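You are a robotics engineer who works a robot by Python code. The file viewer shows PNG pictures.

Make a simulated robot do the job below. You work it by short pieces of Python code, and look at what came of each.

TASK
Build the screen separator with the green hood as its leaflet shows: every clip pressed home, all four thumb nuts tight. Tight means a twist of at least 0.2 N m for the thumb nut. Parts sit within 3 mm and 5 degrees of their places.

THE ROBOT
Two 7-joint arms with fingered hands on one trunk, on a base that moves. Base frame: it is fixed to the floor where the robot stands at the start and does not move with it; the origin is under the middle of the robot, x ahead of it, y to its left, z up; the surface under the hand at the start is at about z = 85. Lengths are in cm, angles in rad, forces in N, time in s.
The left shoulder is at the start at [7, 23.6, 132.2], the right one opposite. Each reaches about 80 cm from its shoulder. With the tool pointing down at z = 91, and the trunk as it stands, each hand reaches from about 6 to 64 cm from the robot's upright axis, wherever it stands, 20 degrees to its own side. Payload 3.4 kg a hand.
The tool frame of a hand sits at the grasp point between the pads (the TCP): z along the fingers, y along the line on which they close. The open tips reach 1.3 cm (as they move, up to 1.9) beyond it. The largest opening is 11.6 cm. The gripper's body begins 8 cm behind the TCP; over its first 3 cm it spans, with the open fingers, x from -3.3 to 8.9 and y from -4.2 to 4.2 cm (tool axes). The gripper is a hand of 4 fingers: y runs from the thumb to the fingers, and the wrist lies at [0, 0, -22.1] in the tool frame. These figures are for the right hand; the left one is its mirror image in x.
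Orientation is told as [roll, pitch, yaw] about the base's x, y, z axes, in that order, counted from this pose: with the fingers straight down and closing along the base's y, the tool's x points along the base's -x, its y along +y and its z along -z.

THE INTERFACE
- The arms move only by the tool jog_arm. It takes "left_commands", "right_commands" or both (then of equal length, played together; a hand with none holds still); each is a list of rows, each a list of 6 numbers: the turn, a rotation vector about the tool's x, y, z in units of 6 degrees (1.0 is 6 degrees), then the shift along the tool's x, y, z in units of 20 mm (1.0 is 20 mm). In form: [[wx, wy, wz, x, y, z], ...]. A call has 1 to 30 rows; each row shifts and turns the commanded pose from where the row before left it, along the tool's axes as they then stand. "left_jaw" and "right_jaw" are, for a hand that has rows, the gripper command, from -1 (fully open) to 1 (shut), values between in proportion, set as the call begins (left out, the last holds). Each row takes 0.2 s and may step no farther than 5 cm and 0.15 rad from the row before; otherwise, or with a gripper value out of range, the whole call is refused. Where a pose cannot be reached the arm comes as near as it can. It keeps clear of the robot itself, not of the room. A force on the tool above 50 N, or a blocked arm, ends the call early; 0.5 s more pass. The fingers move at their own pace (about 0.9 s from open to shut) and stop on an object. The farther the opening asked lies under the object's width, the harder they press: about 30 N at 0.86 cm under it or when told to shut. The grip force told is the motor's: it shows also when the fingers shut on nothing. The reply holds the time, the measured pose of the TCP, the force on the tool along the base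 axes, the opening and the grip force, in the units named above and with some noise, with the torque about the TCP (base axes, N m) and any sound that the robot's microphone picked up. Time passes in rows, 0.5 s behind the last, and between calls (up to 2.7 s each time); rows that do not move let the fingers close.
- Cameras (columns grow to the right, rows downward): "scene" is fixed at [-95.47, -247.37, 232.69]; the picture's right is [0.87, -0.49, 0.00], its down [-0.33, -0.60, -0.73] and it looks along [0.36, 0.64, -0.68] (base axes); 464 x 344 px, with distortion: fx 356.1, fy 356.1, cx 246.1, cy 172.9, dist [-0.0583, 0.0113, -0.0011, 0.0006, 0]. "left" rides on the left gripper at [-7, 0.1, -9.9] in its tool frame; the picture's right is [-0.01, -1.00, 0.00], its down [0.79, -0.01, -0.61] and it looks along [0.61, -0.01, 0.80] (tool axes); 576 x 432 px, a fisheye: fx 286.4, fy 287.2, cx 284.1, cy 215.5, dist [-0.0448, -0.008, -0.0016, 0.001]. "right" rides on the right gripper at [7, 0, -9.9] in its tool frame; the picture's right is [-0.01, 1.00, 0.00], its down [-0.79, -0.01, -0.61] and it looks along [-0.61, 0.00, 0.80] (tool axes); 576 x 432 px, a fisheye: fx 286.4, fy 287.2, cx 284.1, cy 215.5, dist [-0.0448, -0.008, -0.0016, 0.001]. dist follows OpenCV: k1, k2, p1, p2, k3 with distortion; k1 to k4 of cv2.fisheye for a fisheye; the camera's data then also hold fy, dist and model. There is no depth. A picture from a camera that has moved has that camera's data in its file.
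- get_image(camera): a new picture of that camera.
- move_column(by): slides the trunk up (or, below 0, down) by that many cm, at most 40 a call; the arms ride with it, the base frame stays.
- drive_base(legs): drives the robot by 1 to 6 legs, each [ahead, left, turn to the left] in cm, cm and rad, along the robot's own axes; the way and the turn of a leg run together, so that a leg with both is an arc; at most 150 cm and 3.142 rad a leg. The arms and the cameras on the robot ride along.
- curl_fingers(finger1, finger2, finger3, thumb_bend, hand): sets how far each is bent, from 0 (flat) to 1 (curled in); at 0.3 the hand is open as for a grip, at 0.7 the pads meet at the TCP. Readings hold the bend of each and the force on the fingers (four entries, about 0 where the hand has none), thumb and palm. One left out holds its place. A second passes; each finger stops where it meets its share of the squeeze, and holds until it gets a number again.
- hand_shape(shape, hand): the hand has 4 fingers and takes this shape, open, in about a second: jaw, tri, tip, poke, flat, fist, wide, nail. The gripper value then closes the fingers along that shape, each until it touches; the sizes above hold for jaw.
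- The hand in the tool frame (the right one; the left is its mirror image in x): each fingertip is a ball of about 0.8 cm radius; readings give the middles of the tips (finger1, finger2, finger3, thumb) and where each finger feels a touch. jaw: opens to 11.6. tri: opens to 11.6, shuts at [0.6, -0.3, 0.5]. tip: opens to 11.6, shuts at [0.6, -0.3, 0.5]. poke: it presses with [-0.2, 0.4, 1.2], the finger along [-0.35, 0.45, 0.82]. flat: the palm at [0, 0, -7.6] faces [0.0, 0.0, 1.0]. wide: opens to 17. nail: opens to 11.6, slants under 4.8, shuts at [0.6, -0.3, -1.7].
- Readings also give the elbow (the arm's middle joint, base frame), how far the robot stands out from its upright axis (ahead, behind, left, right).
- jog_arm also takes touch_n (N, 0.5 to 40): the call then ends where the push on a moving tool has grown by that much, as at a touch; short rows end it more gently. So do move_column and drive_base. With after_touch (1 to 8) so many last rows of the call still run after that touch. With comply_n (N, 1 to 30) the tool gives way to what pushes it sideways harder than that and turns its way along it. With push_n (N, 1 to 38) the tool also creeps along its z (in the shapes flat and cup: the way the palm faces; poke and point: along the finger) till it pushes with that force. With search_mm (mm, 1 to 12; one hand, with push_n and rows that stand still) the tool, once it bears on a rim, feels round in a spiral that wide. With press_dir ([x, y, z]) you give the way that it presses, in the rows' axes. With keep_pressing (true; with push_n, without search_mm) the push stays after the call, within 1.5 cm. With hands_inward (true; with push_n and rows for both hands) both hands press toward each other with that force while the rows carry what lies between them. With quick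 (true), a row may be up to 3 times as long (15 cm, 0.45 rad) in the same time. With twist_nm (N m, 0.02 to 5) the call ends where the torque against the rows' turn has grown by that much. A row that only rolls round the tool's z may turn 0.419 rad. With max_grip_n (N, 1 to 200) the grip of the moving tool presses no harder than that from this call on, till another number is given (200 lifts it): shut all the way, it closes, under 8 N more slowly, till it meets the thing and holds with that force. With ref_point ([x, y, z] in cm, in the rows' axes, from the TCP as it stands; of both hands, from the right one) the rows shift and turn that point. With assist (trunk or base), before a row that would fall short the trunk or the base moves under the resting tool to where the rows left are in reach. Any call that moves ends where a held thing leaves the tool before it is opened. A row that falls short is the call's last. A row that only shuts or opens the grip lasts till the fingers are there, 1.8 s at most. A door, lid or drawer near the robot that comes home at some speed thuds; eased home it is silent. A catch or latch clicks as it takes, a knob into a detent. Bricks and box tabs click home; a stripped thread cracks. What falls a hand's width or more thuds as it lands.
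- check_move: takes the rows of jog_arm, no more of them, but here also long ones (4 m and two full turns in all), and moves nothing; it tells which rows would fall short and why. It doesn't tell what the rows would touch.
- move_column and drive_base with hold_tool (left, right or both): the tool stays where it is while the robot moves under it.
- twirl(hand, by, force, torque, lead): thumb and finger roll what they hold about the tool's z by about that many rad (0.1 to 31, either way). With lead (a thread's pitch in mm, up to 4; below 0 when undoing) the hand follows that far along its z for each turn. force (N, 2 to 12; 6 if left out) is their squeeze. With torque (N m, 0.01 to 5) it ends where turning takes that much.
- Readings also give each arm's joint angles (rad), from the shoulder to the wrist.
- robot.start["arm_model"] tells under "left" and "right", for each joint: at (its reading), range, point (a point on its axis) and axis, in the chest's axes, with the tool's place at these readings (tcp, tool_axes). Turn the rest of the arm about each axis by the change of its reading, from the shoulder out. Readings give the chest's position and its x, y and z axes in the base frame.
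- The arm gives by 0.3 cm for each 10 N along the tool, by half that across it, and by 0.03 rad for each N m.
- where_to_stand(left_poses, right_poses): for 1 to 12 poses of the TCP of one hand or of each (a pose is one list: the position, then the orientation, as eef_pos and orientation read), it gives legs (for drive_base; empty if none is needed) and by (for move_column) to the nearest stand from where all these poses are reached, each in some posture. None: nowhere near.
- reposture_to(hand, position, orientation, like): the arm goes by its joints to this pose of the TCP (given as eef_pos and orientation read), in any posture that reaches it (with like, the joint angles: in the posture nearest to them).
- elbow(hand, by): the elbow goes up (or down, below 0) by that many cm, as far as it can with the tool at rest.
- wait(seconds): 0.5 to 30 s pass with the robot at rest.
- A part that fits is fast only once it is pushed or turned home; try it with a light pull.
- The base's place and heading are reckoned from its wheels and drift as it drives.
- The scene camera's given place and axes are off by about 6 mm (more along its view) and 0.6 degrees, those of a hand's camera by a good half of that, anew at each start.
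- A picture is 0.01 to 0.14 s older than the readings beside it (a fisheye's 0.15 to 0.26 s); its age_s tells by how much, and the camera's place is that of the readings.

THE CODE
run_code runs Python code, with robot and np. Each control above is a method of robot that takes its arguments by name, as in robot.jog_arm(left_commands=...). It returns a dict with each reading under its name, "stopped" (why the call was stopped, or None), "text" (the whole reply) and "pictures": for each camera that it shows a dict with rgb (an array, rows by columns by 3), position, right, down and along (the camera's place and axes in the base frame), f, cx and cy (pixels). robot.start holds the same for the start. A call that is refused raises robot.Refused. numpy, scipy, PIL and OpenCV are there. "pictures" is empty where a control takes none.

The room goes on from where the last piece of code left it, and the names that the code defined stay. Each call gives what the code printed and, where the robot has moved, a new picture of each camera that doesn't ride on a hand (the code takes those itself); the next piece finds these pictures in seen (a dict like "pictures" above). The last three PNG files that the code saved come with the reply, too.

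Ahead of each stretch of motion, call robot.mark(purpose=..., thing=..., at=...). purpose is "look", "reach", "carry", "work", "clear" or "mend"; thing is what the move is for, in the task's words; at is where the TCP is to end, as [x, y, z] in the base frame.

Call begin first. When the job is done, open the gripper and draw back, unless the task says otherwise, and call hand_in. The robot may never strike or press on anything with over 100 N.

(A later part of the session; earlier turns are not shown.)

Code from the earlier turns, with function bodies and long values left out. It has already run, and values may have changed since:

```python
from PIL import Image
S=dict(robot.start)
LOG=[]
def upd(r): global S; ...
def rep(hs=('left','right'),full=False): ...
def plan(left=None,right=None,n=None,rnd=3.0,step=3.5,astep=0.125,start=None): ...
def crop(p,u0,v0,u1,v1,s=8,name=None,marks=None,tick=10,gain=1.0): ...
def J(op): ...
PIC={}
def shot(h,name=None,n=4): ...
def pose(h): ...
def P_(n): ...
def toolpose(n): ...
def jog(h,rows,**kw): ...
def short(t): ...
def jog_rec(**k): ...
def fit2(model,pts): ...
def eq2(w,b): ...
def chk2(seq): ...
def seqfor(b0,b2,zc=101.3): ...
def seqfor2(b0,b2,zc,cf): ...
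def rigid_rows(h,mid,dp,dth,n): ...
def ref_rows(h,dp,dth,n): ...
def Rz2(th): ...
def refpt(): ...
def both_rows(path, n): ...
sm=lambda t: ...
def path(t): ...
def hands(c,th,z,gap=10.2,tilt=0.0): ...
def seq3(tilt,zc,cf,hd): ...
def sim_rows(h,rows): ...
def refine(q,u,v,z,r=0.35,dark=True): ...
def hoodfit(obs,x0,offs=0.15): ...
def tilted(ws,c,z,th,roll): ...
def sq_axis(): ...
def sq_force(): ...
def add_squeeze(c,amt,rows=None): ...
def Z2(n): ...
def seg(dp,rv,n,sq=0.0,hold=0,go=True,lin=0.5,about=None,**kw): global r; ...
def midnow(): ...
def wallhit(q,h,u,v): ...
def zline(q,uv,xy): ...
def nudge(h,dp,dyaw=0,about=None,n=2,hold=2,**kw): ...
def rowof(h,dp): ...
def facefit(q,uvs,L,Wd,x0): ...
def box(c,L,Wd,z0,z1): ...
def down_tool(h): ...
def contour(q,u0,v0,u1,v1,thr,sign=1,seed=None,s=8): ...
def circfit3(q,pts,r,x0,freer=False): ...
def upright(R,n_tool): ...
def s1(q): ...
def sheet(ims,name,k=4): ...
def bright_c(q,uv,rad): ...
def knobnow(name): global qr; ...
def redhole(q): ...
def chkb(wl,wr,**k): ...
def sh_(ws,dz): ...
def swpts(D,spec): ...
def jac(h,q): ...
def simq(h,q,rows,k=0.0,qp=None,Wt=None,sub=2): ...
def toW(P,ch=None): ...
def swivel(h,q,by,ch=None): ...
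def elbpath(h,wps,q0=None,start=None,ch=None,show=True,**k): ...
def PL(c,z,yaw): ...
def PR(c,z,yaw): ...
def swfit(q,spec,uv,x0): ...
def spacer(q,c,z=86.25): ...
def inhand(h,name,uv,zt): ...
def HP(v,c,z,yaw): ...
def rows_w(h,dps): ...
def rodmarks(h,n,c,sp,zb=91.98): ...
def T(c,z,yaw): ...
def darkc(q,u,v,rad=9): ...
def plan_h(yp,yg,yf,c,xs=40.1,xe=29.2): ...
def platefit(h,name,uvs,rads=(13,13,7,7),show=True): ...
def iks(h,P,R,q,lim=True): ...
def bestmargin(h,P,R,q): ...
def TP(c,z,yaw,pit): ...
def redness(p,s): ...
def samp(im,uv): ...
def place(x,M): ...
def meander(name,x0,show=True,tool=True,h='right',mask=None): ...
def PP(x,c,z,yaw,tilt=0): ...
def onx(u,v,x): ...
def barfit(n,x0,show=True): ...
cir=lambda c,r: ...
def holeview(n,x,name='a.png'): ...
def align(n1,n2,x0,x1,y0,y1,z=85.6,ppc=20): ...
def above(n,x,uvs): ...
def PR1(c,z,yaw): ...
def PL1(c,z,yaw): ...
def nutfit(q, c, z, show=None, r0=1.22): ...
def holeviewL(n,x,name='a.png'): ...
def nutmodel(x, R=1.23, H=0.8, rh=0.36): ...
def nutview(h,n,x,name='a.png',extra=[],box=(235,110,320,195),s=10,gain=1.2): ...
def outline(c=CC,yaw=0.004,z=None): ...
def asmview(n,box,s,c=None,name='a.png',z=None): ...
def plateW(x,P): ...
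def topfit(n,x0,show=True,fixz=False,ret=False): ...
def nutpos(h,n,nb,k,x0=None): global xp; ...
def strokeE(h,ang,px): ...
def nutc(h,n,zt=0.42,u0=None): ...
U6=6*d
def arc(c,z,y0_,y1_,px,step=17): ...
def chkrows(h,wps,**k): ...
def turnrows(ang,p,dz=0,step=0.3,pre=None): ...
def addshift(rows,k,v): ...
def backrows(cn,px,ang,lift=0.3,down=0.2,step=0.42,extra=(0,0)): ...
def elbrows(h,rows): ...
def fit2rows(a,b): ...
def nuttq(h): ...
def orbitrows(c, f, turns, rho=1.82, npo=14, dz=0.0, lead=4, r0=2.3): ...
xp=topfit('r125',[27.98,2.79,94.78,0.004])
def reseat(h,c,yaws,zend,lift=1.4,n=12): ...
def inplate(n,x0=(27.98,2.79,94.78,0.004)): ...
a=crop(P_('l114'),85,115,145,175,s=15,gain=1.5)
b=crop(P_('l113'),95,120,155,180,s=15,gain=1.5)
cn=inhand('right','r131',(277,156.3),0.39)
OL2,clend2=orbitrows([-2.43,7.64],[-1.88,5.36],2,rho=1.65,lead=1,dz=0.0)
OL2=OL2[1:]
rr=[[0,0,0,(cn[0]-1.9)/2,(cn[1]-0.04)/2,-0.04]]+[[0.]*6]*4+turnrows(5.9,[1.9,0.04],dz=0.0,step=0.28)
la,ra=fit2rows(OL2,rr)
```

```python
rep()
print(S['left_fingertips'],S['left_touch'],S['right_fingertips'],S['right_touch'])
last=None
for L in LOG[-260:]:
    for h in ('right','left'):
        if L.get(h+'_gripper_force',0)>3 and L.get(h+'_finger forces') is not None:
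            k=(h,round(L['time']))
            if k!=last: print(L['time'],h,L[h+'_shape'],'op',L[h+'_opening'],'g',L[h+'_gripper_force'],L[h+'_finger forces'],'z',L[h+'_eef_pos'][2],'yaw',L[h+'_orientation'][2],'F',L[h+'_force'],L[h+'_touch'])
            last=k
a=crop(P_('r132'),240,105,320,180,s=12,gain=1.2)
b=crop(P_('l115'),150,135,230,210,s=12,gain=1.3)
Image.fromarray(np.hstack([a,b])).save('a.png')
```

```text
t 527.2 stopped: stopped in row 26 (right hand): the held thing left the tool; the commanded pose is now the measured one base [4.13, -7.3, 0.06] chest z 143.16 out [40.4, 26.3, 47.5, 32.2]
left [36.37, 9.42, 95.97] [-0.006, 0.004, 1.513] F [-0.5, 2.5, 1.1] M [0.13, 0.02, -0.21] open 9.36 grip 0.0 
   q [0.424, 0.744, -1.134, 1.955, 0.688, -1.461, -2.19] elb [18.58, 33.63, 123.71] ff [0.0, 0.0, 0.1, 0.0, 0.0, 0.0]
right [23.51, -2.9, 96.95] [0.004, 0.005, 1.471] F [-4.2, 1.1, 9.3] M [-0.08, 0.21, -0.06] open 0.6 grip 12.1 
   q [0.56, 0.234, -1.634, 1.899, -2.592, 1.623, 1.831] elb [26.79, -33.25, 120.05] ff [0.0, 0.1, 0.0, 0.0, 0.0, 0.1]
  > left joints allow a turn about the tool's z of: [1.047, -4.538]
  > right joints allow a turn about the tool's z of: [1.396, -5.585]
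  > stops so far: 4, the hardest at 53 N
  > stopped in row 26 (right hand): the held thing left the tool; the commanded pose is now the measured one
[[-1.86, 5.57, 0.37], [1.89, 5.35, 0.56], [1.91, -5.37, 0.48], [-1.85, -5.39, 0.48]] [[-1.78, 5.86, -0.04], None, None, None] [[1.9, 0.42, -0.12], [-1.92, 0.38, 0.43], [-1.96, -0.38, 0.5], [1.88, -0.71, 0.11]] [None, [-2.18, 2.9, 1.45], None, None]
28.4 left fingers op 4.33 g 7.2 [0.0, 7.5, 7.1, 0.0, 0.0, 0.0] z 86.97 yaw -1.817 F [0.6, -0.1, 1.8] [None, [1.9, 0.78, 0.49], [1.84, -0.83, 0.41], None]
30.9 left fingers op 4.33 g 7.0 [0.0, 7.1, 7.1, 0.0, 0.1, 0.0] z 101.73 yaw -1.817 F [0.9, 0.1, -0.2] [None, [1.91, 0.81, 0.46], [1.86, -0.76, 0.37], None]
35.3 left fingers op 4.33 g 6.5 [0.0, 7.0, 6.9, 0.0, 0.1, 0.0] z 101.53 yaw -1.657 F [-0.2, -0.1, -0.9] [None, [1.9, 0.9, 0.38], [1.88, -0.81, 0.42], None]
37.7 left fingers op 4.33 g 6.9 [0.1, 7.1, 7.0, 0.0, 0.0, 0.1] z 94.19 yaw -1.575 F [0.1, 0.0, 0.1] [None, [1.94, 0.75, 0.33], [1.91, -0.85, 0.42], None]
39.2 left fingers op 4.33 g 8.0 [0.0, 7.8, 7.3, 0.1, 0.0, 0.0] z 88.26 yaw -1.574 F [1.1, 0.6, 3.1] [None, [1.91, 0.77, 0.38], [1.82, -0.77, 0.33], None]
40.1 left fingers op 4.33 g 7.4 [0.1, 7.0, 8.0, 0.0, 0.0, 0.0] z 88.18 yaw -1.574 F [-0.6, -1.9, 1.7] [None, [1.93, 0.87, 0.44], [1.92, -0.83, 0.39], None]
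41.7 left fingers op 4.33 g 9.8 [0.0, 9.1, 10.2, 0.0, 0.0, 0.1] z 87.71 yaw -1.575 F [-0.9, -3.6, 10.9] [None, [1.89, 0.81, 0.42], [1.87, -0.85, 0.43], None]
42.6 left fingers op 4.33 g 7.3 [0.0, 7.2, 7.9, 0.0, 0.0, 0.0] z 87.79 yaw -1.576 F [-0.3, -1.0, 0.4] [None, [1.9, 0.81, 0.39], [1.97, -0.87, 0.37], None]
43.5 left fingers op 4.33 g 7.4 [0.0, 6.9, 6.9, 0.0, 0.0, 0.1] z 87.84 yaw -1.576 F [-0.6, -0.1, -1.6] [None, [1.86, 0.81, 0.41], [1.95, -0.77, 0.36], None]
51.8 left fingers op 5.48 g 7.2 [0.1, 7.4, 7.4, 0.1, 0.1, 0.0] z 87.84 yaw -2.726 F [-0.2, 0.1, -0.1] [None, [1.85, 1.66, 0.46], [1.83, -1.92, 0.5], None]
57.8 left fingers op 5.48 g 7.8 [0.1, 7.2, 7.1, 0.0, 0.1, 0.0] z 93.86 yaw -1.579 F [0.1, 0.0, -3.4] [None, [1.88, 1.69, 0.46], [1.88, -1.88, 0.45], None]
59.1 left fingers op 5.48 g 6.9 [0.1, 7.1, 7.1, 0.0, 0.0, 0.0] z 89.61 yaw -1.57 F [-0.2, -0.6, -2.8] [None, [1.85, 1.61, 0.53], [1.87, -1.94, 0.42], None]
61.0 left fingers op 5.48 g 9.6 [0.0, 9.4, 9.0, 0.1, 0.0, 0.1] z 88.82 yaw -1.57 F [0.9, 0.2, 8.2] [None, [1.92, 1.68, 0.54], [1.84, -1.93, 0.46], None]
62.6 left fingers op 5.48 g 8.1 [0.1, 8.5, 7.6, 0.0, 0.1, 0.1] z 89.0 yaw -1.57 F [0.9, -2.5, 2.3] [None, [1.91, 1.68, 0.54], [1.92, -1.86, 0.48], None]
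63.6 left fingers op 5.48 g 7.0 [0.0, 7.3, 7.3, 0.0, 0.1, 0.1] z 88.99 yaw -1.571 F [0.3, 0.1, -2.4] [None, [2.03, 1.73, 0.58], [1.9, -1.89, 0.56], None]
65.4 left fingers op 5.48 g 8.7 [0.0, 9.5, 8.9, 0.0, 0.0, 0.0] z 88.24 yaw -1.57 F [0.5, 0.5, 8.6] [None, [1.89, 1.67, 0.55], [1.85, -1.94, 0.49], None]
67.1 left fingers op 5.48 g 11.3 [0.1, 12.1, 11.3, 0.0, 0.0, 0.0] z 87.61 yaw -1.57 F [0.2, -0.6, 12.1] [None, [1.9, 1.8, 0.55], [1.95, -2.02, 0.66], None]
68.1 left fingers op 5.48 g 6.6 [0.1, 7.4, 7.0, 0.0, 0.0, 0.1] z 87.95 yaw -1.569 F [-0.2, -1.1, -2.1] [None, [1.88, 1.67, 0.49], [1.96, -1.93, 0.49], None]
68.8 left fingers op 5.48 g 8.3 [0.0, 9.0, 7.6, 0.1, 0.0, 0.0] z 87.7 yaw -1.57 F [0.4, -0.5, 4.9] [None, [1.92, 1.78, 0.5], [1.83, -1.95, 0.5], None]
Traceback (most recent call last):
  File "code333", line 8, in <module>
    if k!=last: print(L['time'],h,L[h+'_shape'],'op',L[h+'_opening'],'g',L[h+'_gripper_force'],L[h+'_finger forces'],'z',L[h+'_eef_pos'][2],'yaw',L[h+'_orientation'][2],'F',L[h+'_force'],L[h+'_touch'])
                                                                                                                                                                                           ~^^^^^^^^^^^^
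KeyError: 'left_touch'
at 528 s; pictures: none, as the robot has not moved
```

```python
last=None
for L in LOG:
    if L.get('time',0)<430: continue
    for h in ('right','left'):
        if L.get(h+'_gripper_force',0)>3 and L.get(h+'_finger forces') is not None:
            print(L['time'],h,L[h+'_shape'],'op',L[h+'_opening'],'g',L[h+'_gripper_force'],L[h+'_finger forces'],'z',L[h+'_eef_pos'][2],'yaw',L[h+'_orientation'][2],'F',L[h+'_force'],'M',L[h+'_moment'],'\n     ',L.get(h+'_touch'),L.get(h+'_fingertips'))
print(LOG[-1]['text'])
a=crop(P_('r132'),240,105,320,180,s=12,gain=1.2)
b=crop(P_('l115'),150,135,230,210,s=12,gain=1.3)
Image.fromarray(np.hstack([a,b])).save('a.png')
```

```text
0.33], None, None, [-1.91, -1.33, 0.44]] [[-1.89, 1.62, 0.44], [1.89, 0.42, 0.41], [1.93, -0.66, 0.3], [-1.89, -1.79, 0.4]]
459.5 right tip op 1.59 g 9.1 [8.4, 0.1, 0.0, 0.0, 4.9, 0.0] z 96.35 yaw -0.376 F [1.6, 3.9, 0.1] M [0.01, 0.0, -0.03] 
      [[1.79, 0.97, 0.44], None, None, [2.03, -1.4, 0.38]] [[1.84, 1.63, 0.4], [-1.84, 0.47, 0.4], [-1.94, -0.65, 0.39], [1.85, -1.89, 0.34]]
459.5 left wide op 1.5 g 8.1 [6.5, 0.0, 0.0, 0.0, 6.6, 0.0] z 86.35 yaw -0.784 F [-0.7, -0.2, -0.7] M [-0.02, -0.02, -0.04] 
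      [[-1.7, 1.03, 0.42], None, None, [-1.84, -1.34, 0.31]] [[-1.89, 1.62, 0.44], [1.89, 0.42, 0.41], [1.93, -0.66, 0.3], [-1.89, -1.79, 0.4]]
463.1 right tip op 1.56 g 9.6 [6.7, 0.1, 0.0, 0.0, 5.8, 0.0] z 96.26 yaw 2.812 F [-1.8, -0.4, 0.6] M [0.02, 0.0, -0.02] 
      [[1.79, 0.95, 0.38], None, None, [1.83, -1.48, 0.36]] [[1.89, 1.42, 0.39], [-1.85, 0.48, 0.55], [-1.95, -0.55, 0.45], [1.81, -1.99, 0.41]]
463.1 left wide op 1.5 g 8.0 [6.6, 0.0, 0.1, 0.0, 6.5, 0.0] z 86.28 yaw -0.784 F [-0.7, -1.1, 0.1] M [0.02, -0.01, 0.04] 
      [[-1.85, 1.06, 0.43], None, None, [-1.88, -1.22, 0.41]] [[-1.89, 1.62, 0.44], [1.89, 0.42, 0.41], [1.93, -0.66, 0.3], [-1.89, -1.79, 0.4]]
466.0 right tip op 1.48 g 9.3 [8.2, 0.0, 0.0, 0.0, 7.9, 0.0] z 96.12 yaw 0.422 F [2.4, 1.6, 0.7] M [0.04, -0.02, 0.02] 
      [[1.82, 0.85, 0.35], None, None, [2.0, -1.46, 0.44]] [[1.89, 1.42, 0.39], [-1.85, 0.48, 0.55], [-1.95, -0.55, 0.45], [1.91, -1.99, 0.37]]
466.0 left wide op 1.5 g 7.5 [6.5, 0.0, 0.1, 0.1, 6.6, 0.0] z 86.37 yaw -0.784 F [0.1, 0.2, 0.0] M [-0.01, -0.01, 0.0] 
      [[-1.81, 1.06, 0.35], None, None, [-1.82, -1.29, 0.46]] [[-1.89, 1.62, 0.44], [1.89, 0.42, 0.41], [1.93, -0.66, 0.3], [-1.89, -1.79, 0.4]]
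470.6 left wide op 1.5 g 8.1 [6.7, 0.0, 0.0, 0.0, 6.6, 0.1] z 97.81 yaw -0.171 F [-0.1, 0.9, -0.8] M [0.0, -0.01, 0.0] 
      [[-1.85, 0.92, 0.43], None, None, [-1.82, -1.26, 0.48]] [[-1.89, 1.62, 0.44], [1.89, 0.42, 0.41], [1.93, -0.66, 0.3], [-1.89, -1.79, 0.4]]
472.5 right tip op 1.62 g 10.1 [6.3, 0.1, 0.1, 0.1, 5.8, 0.0] z 96.32 yaw 0.04 F [0.9, 0.4, 0.2] M [0.0, -0.01, -0.05] 
      [[2.01, 1.2, 0.37], None, None, [1.8, -1.19, 0.4]] [[1.96, 1.89, 0.43], [-1.87, 0.3, 0.19], [-1.93, -0.89, 0.35], [1.88, -1.74, 0.4]]
472.5 left wide op 1.43 g 7.7 [5.5, 0.0, 0.1, 0.1, 5.5, 0.1] z 97.82 yaw -0.172 F [0.1, -1.0, 0.2] M [-0.02, 0.02, -0.01] 
      [[-1.68, 1.02, 0.47], None, None, [-1.86, -1.3, 0.35]] [[-1.92, 1.39, 0.36], [1.89, 0.22, 0.32], [1.94, -0.59, 0.38], [-1.87, -1.7, 0.44]]
477.5 right tip op 1.53 g 11.9 [14.6, 0.0, 0.1, 0.0, 8.7, 0.0] z 96.15 yaw 0.517 F [-2.2, 3.6, 0.1] M [0.05, 0.03, -0.03] 
      [[1.86, 1.41, 0.59], None, None, [1.79, -1.1, 0.41]] [[1.84, 1.72, 0.34], [-1.9, 0.17, 0.17], [-1.9, -0.64, 0.37], [1.82, -1.7, 0.42]]
477.5 left wide op 1.37 g 8.7 [4.9, 0.1, 0.0, 0.0, 4.9, 0.0] z 97.82 yaw -0.172 F [0.5, 0.2, -0.1] M [-0.01, 0.0, 0.0] 
      [[-1.9, 0.91, 0.29], None, None, [-1.93, -1.42, 0.37]] [[-1.86, 1.31, 0.29], [1.87, 0.16, 0.28], [1.94, -0.59, 0.38], [-1.83, -1.67, 0.33]]
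481.9 left wide op 1.33 g 7.7 [4.9, 0.1, 0.1, 0.1, 4.6, 0.1] z 97.5 yaw -0.172 F [0.4, -0.1, 0.4] M [-0.02, -0.01, -0.03] 
      [[-1.82, 0.97, 0.24], None, None, [-1.88, -1.29, 0.42]] [[-1.86, 1.31, 0.29], [1.87, 0.16, 0.28], [1.94, -0.59, 0.38], [-1.93, -1.63, 0.34]]
485.3 right tip op 1.46 g 11.7 [10.9, 0.0, 0.1, 0.0, 11.2, 0.1] z 96.14 yaw 0.091 F [-0.4, 0.1, 1.1] M [0.05, -0.03, 0.02] 
      [[1.85, 1.34, 0.35], None, None, [1.95, -1.2, 0.34]] [[1.9, 1.79, 0.41], [-1.87, 0.47, 0.45], [-1.88, -0.44, 0.43], [1.74, -1.71, 0.46]]
487.8 right tip op 1.47 g 12.0 [11.0, 0.0, 0.1, 0.0, 11.2, 0.0] z 96.14 yaw 0.091 F [0.1, -0.1, 0.5] M [0.01, -0.04, 0.01] 
      [[1.93, 1.29, 0.42], None, None, [1.95, -1.23, 0.4]] [[1.9, 1.79, 0.41], [-1.87, 0.47, 0.45], [-1.88, -0.44, 0.43], [1.77, -1.77, 0.44]]
487.8 left wide op 1.35 g 12.0 [6.5, 0.0, 0.1, 0.0, 6.8, 0.1] z 96.36 yaw -0.173 F [0.3, -0.5, -0.4] M [0.0, 0.03, -0.01] 
      [[-1.86, 1.18, 0.42], None, None, [-1.8, -1.23, 0.38]] [[-1.89, 1.67, 0.45], [1.87, 0.59, 0.38], [1.86, -0.57, 0.35], [-1.93, -1.71, 0.39]]
492.2 right tip op 1.33 g 12.0 [10.5, 0.0, 0.0, 0.1, 9.7, 0.1] z 96.21 yaw 0.619 F [-2.9, -1.1, -0.5] M [0.0, -0.02, -0.02] 
      [[1.87, 1.23, 0.43], None, None, [1.85, -1.09, 0.4]] [[1.84, 1.76, 0.38], [-1.87, 0.47, 0.45], [-1.88, -0.44, 0.43], [1.92, -1.61, 0.45]]
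492.2 left wide op 1.42 g 11.7 [10.8, 0.0, 0.1, 0.0, 12.8, 0.0] z 96.3 yaw 1.512 F [2.3, 0.1, 1.2] M [0.04, -0.01, -0.04] 
      [[-1.89, 1.04, 0.42], None, None, [-1.82, -1.18, 0.36]] [[-1.8, 1.62, 0.4], [1.87, 0.57, 0.27], [1.97, -0.54, 0.25], [-1.96, -1.79, 0.44]]
499.7 left wide op 1.42 g 12.0 [11.1, 0.1, 0.1, 0.0, 12.4, 0.1] z 96.29 yaw 1.515 F [1.0, 1.7, 0.9] M [0.06, -0.01, -0.03] 
      [[-1.89, 1.18, 0.4], None, None, [-1.84, -1.26, 0.45]] [[-1.8, 1.62, 0.4], [1.87, 0.57, 0.27], [1.97, -0.54, 0.25], [-1.96, -1.79, 0.44]]
503.4 left wide op 1.42 g 11.9 [11.1, 0.0, 0.0, 0.0, 12.6, 0.0] z 96.28 yaw 1.515 F [1.3, 0.5, 1.8] M [0.04, -0.02, -0.03] 
      [[-1.86, 1.05, 0.41], None, None, [-1.77, -1.25, 0.37]] [[-1.8, 1.62, 0.4], [1.87, 0.57, 0.27], [1.97, -0.54, 0.25], [-1.96, -1.79, 0.44]]
505.5 right tip op 1.3 g 25.4 [23.6, 0.0, 0.0, 0.0, 25.0, 0.1] z 96.16 yaw 2.7 F [0.5, 1.0, -0.2] M [-0.03, 0.08, 0.01] 
      [[1.91, 1.25, 0.34], None, None, [1.81, -1.08, 0.36]] [[1.89, 1.61, 0.4], [-1.89, 0.59, 0.42], [-1.92, -0.33, 0.36], [1.81, -1.55, 0.3]]
505.5 left wide op 1.42 g 12.2 [11.3, 0.1, 0.0, 0.0, 12.3, 0.1] z 96.28 yaw 1.515 F [1.0, -0.4, 0.8] M [0.01, -0.02, 0.02] 
      [[-1.9, 1.08, 0.43], None, None, [-1.73, -1.26, 0.33]] [[-1.8, 1.62, 0.4], [1.87, 0.57, 0.27], [1.97, -0.54, 0.25], [-1.96, -1.79, 0.44]]
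510.3 right tip op 1.3 g 25.5 [23.2, 0.0, 0.0, 0.0, 25.9, 0.1] z 96.22 yaw 0.185 F [3.6, -2.1, 0.1] M [0.02, -0.01, 0.04] 
      [[1.91, 1.24, 0.38], None, None, [1.95, -1.08, 0.33]] [[1.89, 1.61, 0.4], [-1.89, 0.59, 0.42], [-1.92, -0.33, 0.36], [1.83, -1.61, 0.19]]
510.3 left wide op 1.41 g 12.1 [11.6, 0.1, 0.0, 0.0, 12.0, 0.0] z 96.28 yaw 1.515 F [-0.1, 2.1, 2.4] M [0.01, -0.01, 0.01] 
      [[-1.94, 1.12, 0.37], None, None, [-1.78, -1.2, 0.41]] [[-1.8, 1.62, 0.4], [1.87, 0.57, 0.27], [1.97, -0.54, 0.25], [-1.96, -1.79, 0.44]]
527.2 right tip op 0.6 g 12.1 [0.0, 0.1, 0.0, 0.0, 0.0, 0.1] z 96.95 yaw 1.471 F [-4.2, 1.1, 9.3] M [-0.08, 0.21, -0.06] 
      None [[1.9, 0.42, -0.12], [-1.92, 0.38, 0.43], [-1.96, -0.38, 0.5], [1.88, -0.71, 0.11]]
time: 527.2
left_eef_pos: [36.37, 9.42, 95.97]
left_orientation: [-0.006, 0.004, 1.513]
left_force: [-0.5, 2.5, 1.1]
left_moment: [0.13, 0.02, -0.21]
left_opening: 9.36
left_gripper_force: 0.0
left_shape: wide
left_bend: [0.37, 0.38, 0.38, 0.38]
left_finger forces: [0.0, 0.0, 0.1, 0.0, 0.0, 0.0]
left_fingertips: [[-1.86, 5.57, 0.37], [1.89, 5.35, 0.56], [1.91, -5.37, 0.48], [-1.85, -5.39, 0.48]]
left_joint angles: [0.424, 0.744, -1.134, 1.955, 0.688, -1.461, -2.19]
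left_elbow: [18.58, 33.63, 123.71]
right_eef_pos: [23.51, -2.9, 96.95]
right_orientation: [0.004, 0.005, 1.471]
right_force: [-4.2, 1.1, 9.3]
right_moment: [-0.08, 0.21, -0.06]
right_opening: 0.6
right_gripper_force: 12.1
right_shape: tip
right_bend: [0.73, 0.72, 0.72, 0.67]
right_finger forces: [0.0, 0.1, 0.0, 0.0, 0.0, 0.1]
right_fingertips: [[1.9, 0.42, -0.12], [-1.92, 0.38, 0.43], [-1.96, -0.38, 0.5], [1.88, -0.71, 0.11]]
right_joint angles: [0.56, 0.234, -1.634, 1.899, -2.592, 1.623, 1.831]
right_elbow: [26.79, -33.25, 120.05]
left joints allow a turn about the tool's z of: [1.047, -4.538]
right joints allow a turn about the tool's z of: [1.396, -5.585]
trunk travel left (down, up): [-93.8, 0.2]
robot x, y, heading: [4.13, -7.3, 0.06]
stands out: [40.4, 26.3, 47.5, 32.2]
chest position: [4.15, -7.19, 143.16]
chest axes: [[0.9983, 0.0587, -0.0005], [-0.0587, 0.9983, -0.0016], [0.0004, 0.0016, 1.0]]
stops so far: 4, the hardest at 53 N
stopped in row 26 (right hand): the held thing left the tool; the commanded pose is now the measured one
at 528 s; pictures: a.png
```

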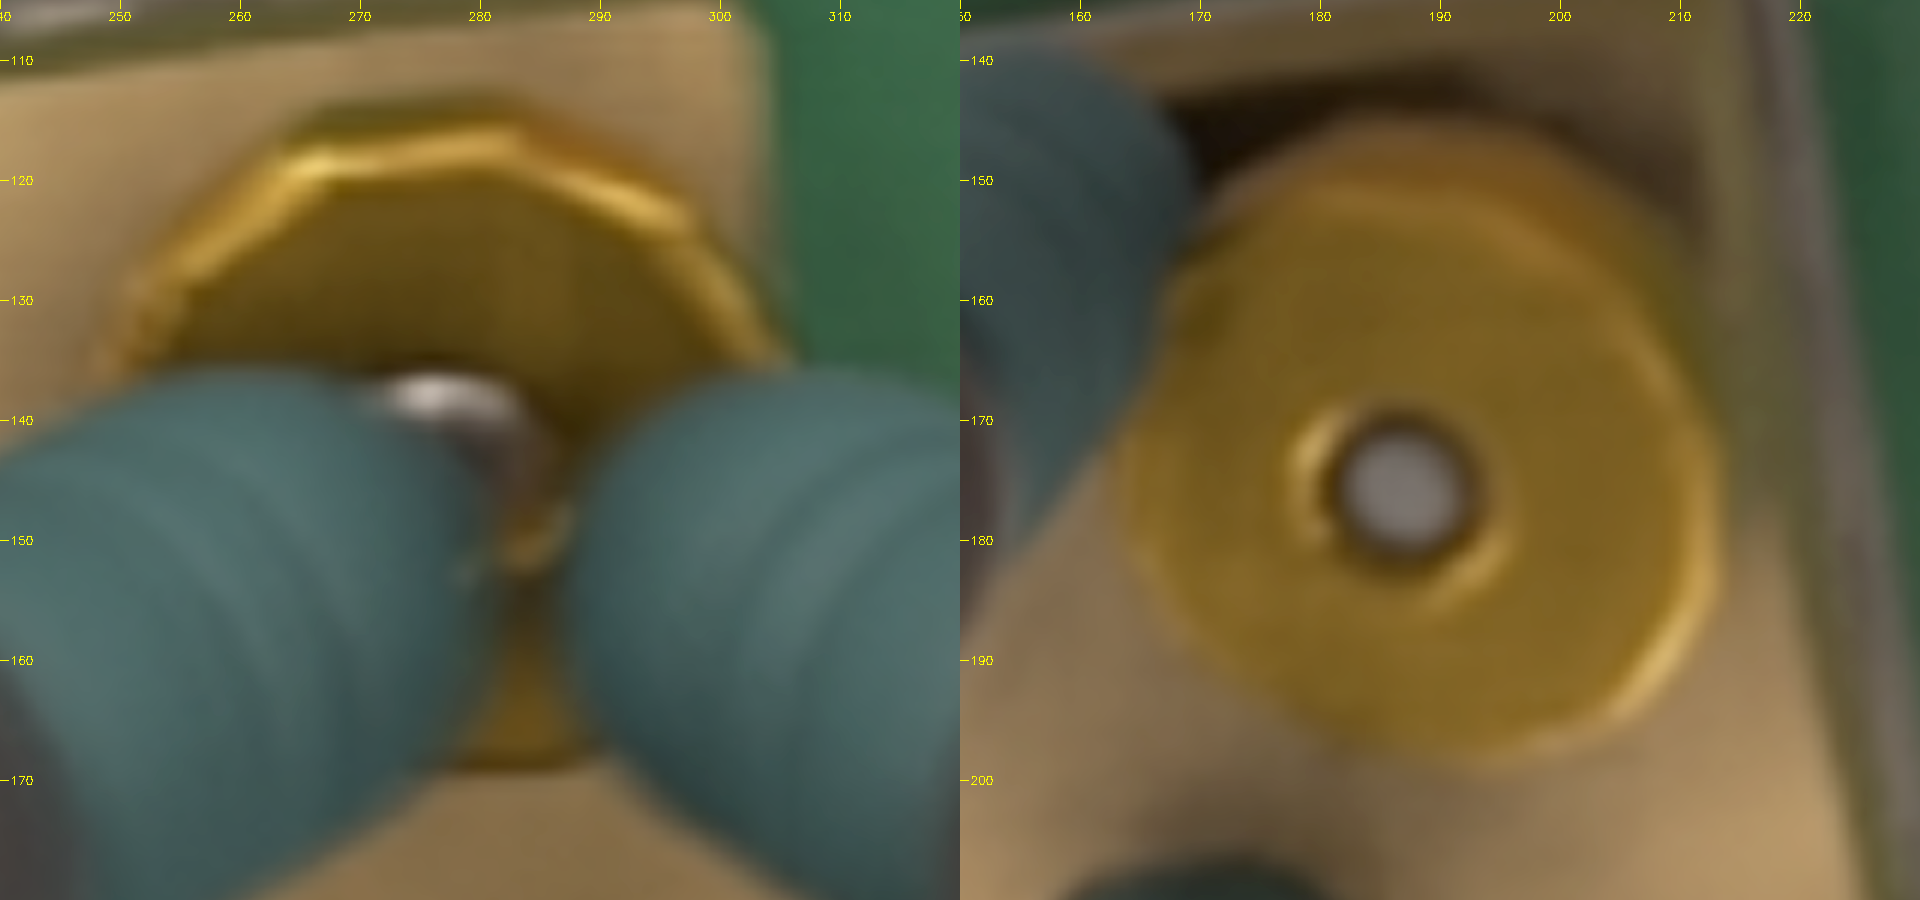

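```python
def upd(r):
    global S
    for h in ('left','right'):
        if h+'_eef_pos' in r and h+'_touch' not in r: S[h+'_touch']=None
    for k,v in r.items(): S[k]=v
    LOG.append({k:v for k,v in r.items() if k!='pictures'})
    return r
cl=inhand('left','l115',(186.7,175.6),0.2); p,R=pose('left'); print(cl,p+R@cl, toolpose('l115')[0], toolpose('l115')[0]+toolpose('l115')[1]@cl)
cl=inhand('left','l114',(112.3,148.7),0.38); print(toolpose('l114')[0]+toolpose('l114')[1]@cl)
print(topfit('l115',xp),topfit('r132',xp),topfit('r131',xp),topfit('l114',xp))
print(toolpose('r132')[0])
```

```text
[-0.93666267  3.94157789  0.2       ] [32.45514447 10.5498857  95.74035023] [36.33353678  9.38285103 95.96278324] [32.45514447 10.5498857  95.74035023]
[32.35525567 10.40463363 95.67573771]
l115 plate [28.028  2.845 94.708  0.009] dots 7 edges 42 med res 0.12
r132 plate [27.711  2.726 94.791  0.003] dots 14 edges 46 med res 0.16
r131 plate [27.879  2.68  94.872  0.004] dots 6 edges 64 med res 0.17
l114 plate [28.5    3.005 95.643  0.01 ] dots 0 edges 37 med res 0.07
[28.02760297  2.8445799  94.70792463  0.00903213] [27.71145768  2.72596928 94.79058793  0.00283145] [27.87881785  2.68037384 94.87228378  0.00369741] [28.50017503  3.00466947 95.64303884  0.00998183]
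[23.54677036 -2.93519433 96.97410373]
at 528 s; pictures: none, as the robot has not moved
```

```python
def reseat2(h,c,yaws,zend,zup=97.0,astep=0.36):
    P1=PR1 if h=='right' else PL1; p,R=pose(h); lift=max(zup+0.47-p[2],0.1); st=(p+[0,0,lift],R)
    w=[P1(c,zup,y) for y in yaws[:-1]]+[P1(c,zup-0.1,yaws[-1])]
    mid_=plan(**{h:w},rnd=0.5,astep=astep,start={h:st})[h+'_commands']; dz=zup-0.1-zend
    up=R.T@np.array([0,0,lift])/2
    return [[0,0,0]+list(up*0.4),[0,0,0]+list(up*0.6)]+mid_+[[0,0,0,0,0,dz*f/2] for f in (0.45,0.35,0.2)]+[[0.]*6]*3
nB=(23.66,-4.92); nC=(32.37,10.45)
rr=reseat2('right',nB,(-215,-155,-95,-30),95.82,zup=97.0); ll=reseat2('left',nC,(-210,-145,-80,-12),95.72)
la,ra=fit2rows(ll,rr); print(len(la),np.abs(np.array(la)[:,:3]).max()*U6,np.abs(np.array(ra)[:,:3]).max()*U6)
elbrows('left',la); elbrows('right',ra)
print(robot.check_move(left_commands=la,right_commands=ra)['text'][:600])
```

```text
22 0.3590759246390409 0.3362544843460172
  elbow max y 34.2 end [ -0.1  13.6 117.5] [-0.47 -0.07 -0.22  2.14 -0.17 -1.7   1.45]
  elbow max y -24.4 end [ 38.6 -24.4 138.5] [ 1.47 -0.09 -2.38  1.94 -2.04  0.89 -1.88]
every row is in reach
left fingertips at the last pose, as now bent (base frame): [[33.5, 15.8, 95.9], [29.8, 16.4, 95.8], [27.6, 5.8, 95.8], [31.3, 5.0, 95.8]]
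right fingertips at the last pose, as now bent (base frame): [[24.2, -4.2, 95.6], [27.4, -6.2, 95.4], [26.8, -7.4, 95.5], [23.5, -5.4, 95.7]]
at 528 s; pictures: scene
```

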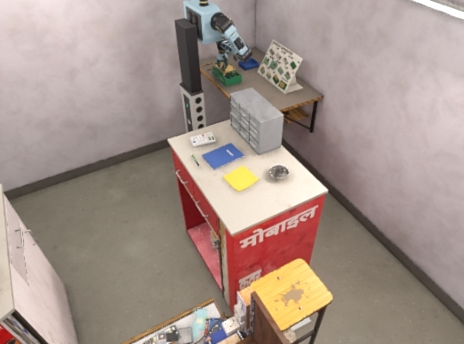

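```python
robot.mark(purpose="reach",thing="thumb nuts on rods B and C",at=[25.3,-5.9,96.3])
upd(robot.jog_arm(left_commands=la[:2],right_commands=ra[:2],quick=True))
upd(robot.jog_arm(left_commands=la[2:],right_commands=ra[2:],left_jaw=1-3.8/8.5,right_jaw=J(3.7),quick=True)); rep()
shot('left','l116'); shot('right','r133')
a=crop(P_('l116'),205,105,365,215,s=6,gain=1.2); b=crop(P_('r133'),205,105,365,215,s=6,gain=1.2)
Image.fromarray(np.hstack([a,b])).save('a.png')
print(S['left_fingertips'],S['right_fingertips'])
```

```text
t 533.5 stopped: None base [4.13, -7.31, 0.06] chest z 143.18 out [40.3, 26.3, 29.4, 29.7]
left [30.39, 10.74, 96.26] [-0.003, 0.0, -0.205] F [0.3, 0.0, 0.8] M [0.01, 0.04, 0.0] open 3.74 grip 0.1 
   q [-0.471, -0.086, -0.202, 2.14, -0.168, -1.688, 1.431] elb [0.07, 12.95, 117.99] ff [0.0, 0.0, 0.0, 0.1, 0.0, 0.0]
right [25.39, -5.86, 96.16] [0.009, 0.006, -0.518] F [0.5, 0.5, 2.1] M [-0.01, -0.02, -0.02] open 3.59 grip 0.0 
   q [1.452, -0.07, -2.372, 1.951, -2.072, 0.902, -1.888] elb [38.59, -24.99, 138.24] ff [0.1, 0.0, 0.1, 0.1, 0.0, 0.0]
  > left joints allow a turn about the tool's z of: [5.585, -0.175]
  > right joints allow a turn about the tool's z of: [5.76, -1.222]
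  > stops so far: 4, the hardest at 53 N
[[-1.87, 2.72, 0.49], [1.96, 2.74, 0.46], [1.89, -2.72, 0.48], [-1.91, -2.69, 0.49]] [[1.89, 2.72, 0.46], [-1.89, 2.71, 0.5], [-1.93, -2.61, 0.5], [1.84, -2.59, 0.51]]
at 534 s; pictures: scene, a.png
```

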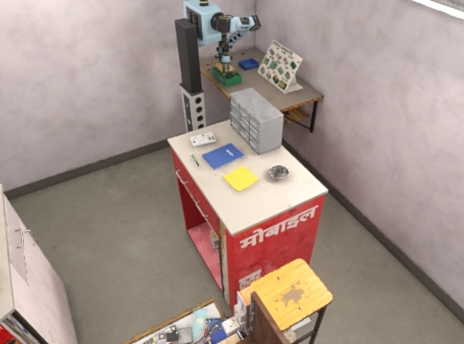

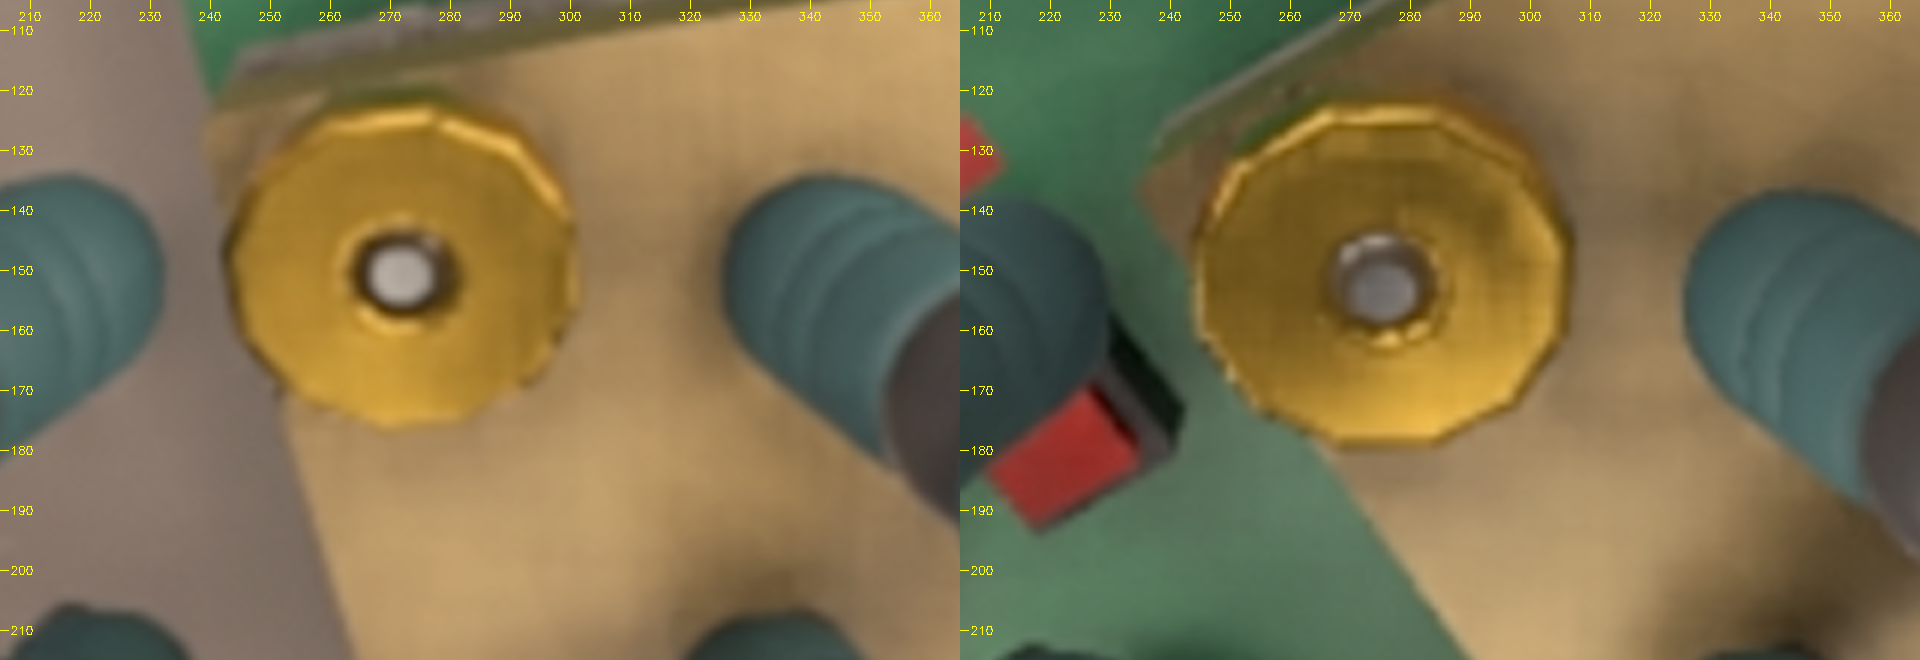

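```python
cn=inhand('right','r133',(275.5,152),0.5); print(cn)
robot.mark(purpose="work",thing="thumb nut on rod B",at=[22.0,-5.9,96.1])
jog('right',[[0,0,0,(cn[0]-1.88)/2,(cn[1]-0.05)/2,0.03],[0.]*6,[0.]*6],push_n=3); rep(('right',))
jog('right',[[0.]*6]*5,right_jaw=1,max_grip_n=26,push_n=3); rep(('right',)); print(S['right_fingertips'],nuttq('right'))
```

```text
[ 1.99721262 -0.0555988   0.5       ]
t 534.5 stopped: None base [4.13, -7.31, 0.06] chest z 143.17 out [40.3, 26.3, 29.3, 29.7]
right [25.25, -5.93, 96.16] [0.007, 0.006, -0.518] F [0.2, 0.5, 1.0] M [0.01, 0.03, 0.01] open 3.59 grip 0.0 
   q [1.452, -0.07, -2.372, 1.957, -2.073, 0.906, -1.881] elb [38.7, -25.32, 137.8] ff [0.0, 0.1, 0.0, 0.0, 0.1, 0.2]
  > right joints allow a turn about the tool's z of: [5.76, -1.396]
  > stops so far: 4, the hardest at 53 N
t 536.8 stopped: None base [4.13, -7.31, 0.06] chest z 143.31 out [40.2, 26.3, 29.2, 29.9]
right [25.18, -6.08, 96.53] [0.001, 0.013, -0.512] F [0.0, -1.8, 11.0] M [-0.06, 0.17, 0.17] open 0.88 grip 26.1 
   q [1.461, -0.066, -2.365, 1.965, -2.054, 0.906, -1.899] elb [38.72, -25.48, 138.47] ff [23.8, 0.0, 0.0, 0.1, 56.4, 0.1]
  > right_touch: [[1.45, 1.37, 1.15], -, -, [2.11, -0.85, 0.97]]
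  > right joints allow a turn about the tool's z of: [5.76, -1.396]
  > stops so far: 4, the hardest at 53 N
[[1.9, 1.37, 0.24], [-1.86, 0.7, 0.46], [-1.91, -0.16, 0.41], [1.89, -0.91, 0.24]] 0.141
at 537 s; pictures: scene
```

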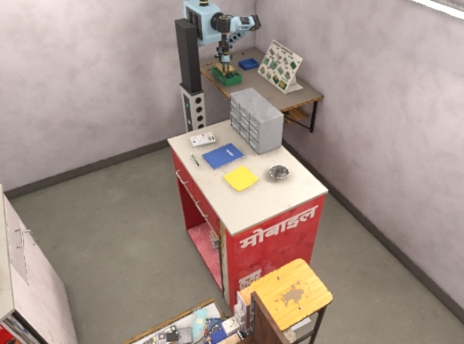

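```python
shot('right','r134'); shot('left','l117')
a=crop(P_('r134'),205,105,365,215,s=6,gain=1.2); b=crop(P_('r133'),205,105,365,215,s=6,gain=1.2)
Image.fromarray(np.hstack([b,a])).save('a.png')
Image.fromarray(PIC['l117'][2]['rgb']).resize((1152,864),Image.LANCZOS).save('b.png')
print(LOG[-1]['text']); print(LOG[-2]['text'])
print(topfit('r134',xp),topfit('r133',xp),topfit('l116',xp)); print(toolpose('r134')[0],toolpose('r133')[0],toolpose('l116')[0])
```

```text
time: 536.8
left_eef_pos: [30.52, 10.52, 96.33]
left_orientation: [-0.001, 0.0, -0.205]
left_force: [0.0, 0.5, 0.0]
left_mean force: [-0.02, -0.01, -0.02]
left_moment: [0.0, -0.06, -0.01]
left_opening: 3.74
left_gripper_force: 0.1
left_shape: wide
left_bend: [0.57, 0.57, 0.57, 0.57]
left_finger forces: [0.1, 0.0, 0.0, 0.0, 0.0, 0.1]
left_fingertips: [[-1.87, 2.72, 0.49], [1.96, 2.74, 0.46], [1.89, -2.72, 0.48], [-1.91, -2.69, 0.49]]
left_joint angles: [-0.471, -0.086, -0.202, 2.14, -0.166, -1.688, 1.429]
left_elbow: [0.07, 12.95, 117.99]
right_eef_pos: [25.18, -6.08, 96.53]
right_orientation: [0.001, 0.013, -0.512]
right_force: [0.0, -1.8, 11.0]
right_mean force: [0.07, -0.05, 5.6]
right_moment: [-0.06, 0.17, 0.17]
right_opening: 0.88
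right_gripper_force: 26.1
right_shape: tip
right_bend: [0.67, 0.71, 0.73, 0.67]
right_finger forces: [23.8, 0.0, 0.0, 0.1, 56.4, 0.1]
right_fingertips: [[1.9, 1.37, 0.24], [-1.86, 0.7, 0.46], [-1.91, -0.16, 0.41], [1.89, -0.91, 0.24]]
right_touch: [[1.45, 1.37, 1.15], -, -, [2.11, -0.85, 0.97]]
right_joint angles: [1.461, -0.066, -2.365, 1.965, -2.054, 0.906, -1.899]
right_elbow: [38.72, -25.48, 138.47]
right joints allow a turn about the tool's z of: [5.76, -1.396]
trunk travel left (down, up): [-93.8, 0.2]
robot x, y, heading: [4.13, -7.31, 0.06]
stands out: [40.2, 26.3, 29.2, 29.9]
chest position: [4.02, -7.48, 143.31]
chest axes: [[0.9983, 0.0585, -0.0006], [-0.0585, 0.9983, 0.0005], [0.0006, -0.0005, 1.0]]
stops so far: 4, the hardest at 53 N
time: 534.5
left_eef_pos: [30.38, 10.73, 96.27]
left_orientation: [-0.003, 0.0, -0.205]
left_force: [-0.2, 0.5, -0.6]
left_mean force: [-0.14, 0.21, -0.21]
left_moment: [-0.03, 0.03, -0.03]
left_opening: 3.74
left_gripper_force: 0.0
left_shape: wide
left_bend: [0.57, 0.57, 0.57, 0.57]
left_finger forces: [0.0, 0.0, 0.0, 0.0, 0.1, 0.0]
left_fingertips: [[-1.87, 2.72, 0.49], [1.96, 2.74, 0.46], [1.89, -2.72, 0.48], [-1.91, -2.69, 0.49]]
left_joint angles: [-0.471, -0.086, -0.202, 2.142, -0.168, -1.688, 1.429]
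left_elbow: [0.07, 12.95, 117.99]
right_eef_pos: [25.25, -5.93, 96.16]
right_orientation: [0.007, 0.006, -0.518]
right_force: [0.2, 0.5, 1.0]
right_mean force: [1.41, -0.18, 3.66]
right_moment: [0.01, 0.03, 0.01]
right_opening: 3.59
right_gripper_force: 0.0
right_shape: tip
right_bend: [0.57, 0.57, 0.57, 0.58]
right_finger forces: [0.0, 0.1, 0.0, 0.0, 0.1, 0.2]
right_fingertips: [[1.89, 2.72, 0.46], [-1.89, 2.71, 0.5], [-1.93, -2.61, 0.5], [1.84, -2.59, 0.51]]
right_joint angles: [1.452, -0.07, -2.372, 1.957, -2.073, 0.906, -1.881]
right_elbow: [38.7, -25.32, 137.8]
right joints allow a turn about the tool's z of: [5.76, -1.396]
trunk travel left (down, up): [-93.8, 0.2]
robot x, y, heading: [4.13, -7.31, 0.06]
stands out: [40.3, 26.3, 29.3, 29.7]
chest position: [4.18, -7.34, 143.17]
chest axes: [[0.9983, 0.0586, -0.0014], [-0.0586, 0.9983, -0.0004], [0.0013, 0.0005, 1.0]]
stops so far: 4, the hardest at 53 N
r134 plate [27.919  2.655 94.851  0.011] dots 36 edges 39 med res 0.07
r133 plate [27.966  2.71  94.783  0.006] dots 35 edges 57 med res 0.25
l116 plate [27.952  2.85  94.755  0.01 ] dots 19 edges 72 med res 0.25
[27.91898712  2.65513215 94.85053033  0.01113463] [27.9659837   2.71009824 94.78285455  0.00612039] [27.95173625  2.85026036 94.75511182  0.00993291]
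[25.15116363 -6.04400322 96.54060119] [25.42039227 -5.89934647 96.12085626] [30.43906339 10.67846991 96.20240455]
at 537 s; pictures: a.png, b.png
```

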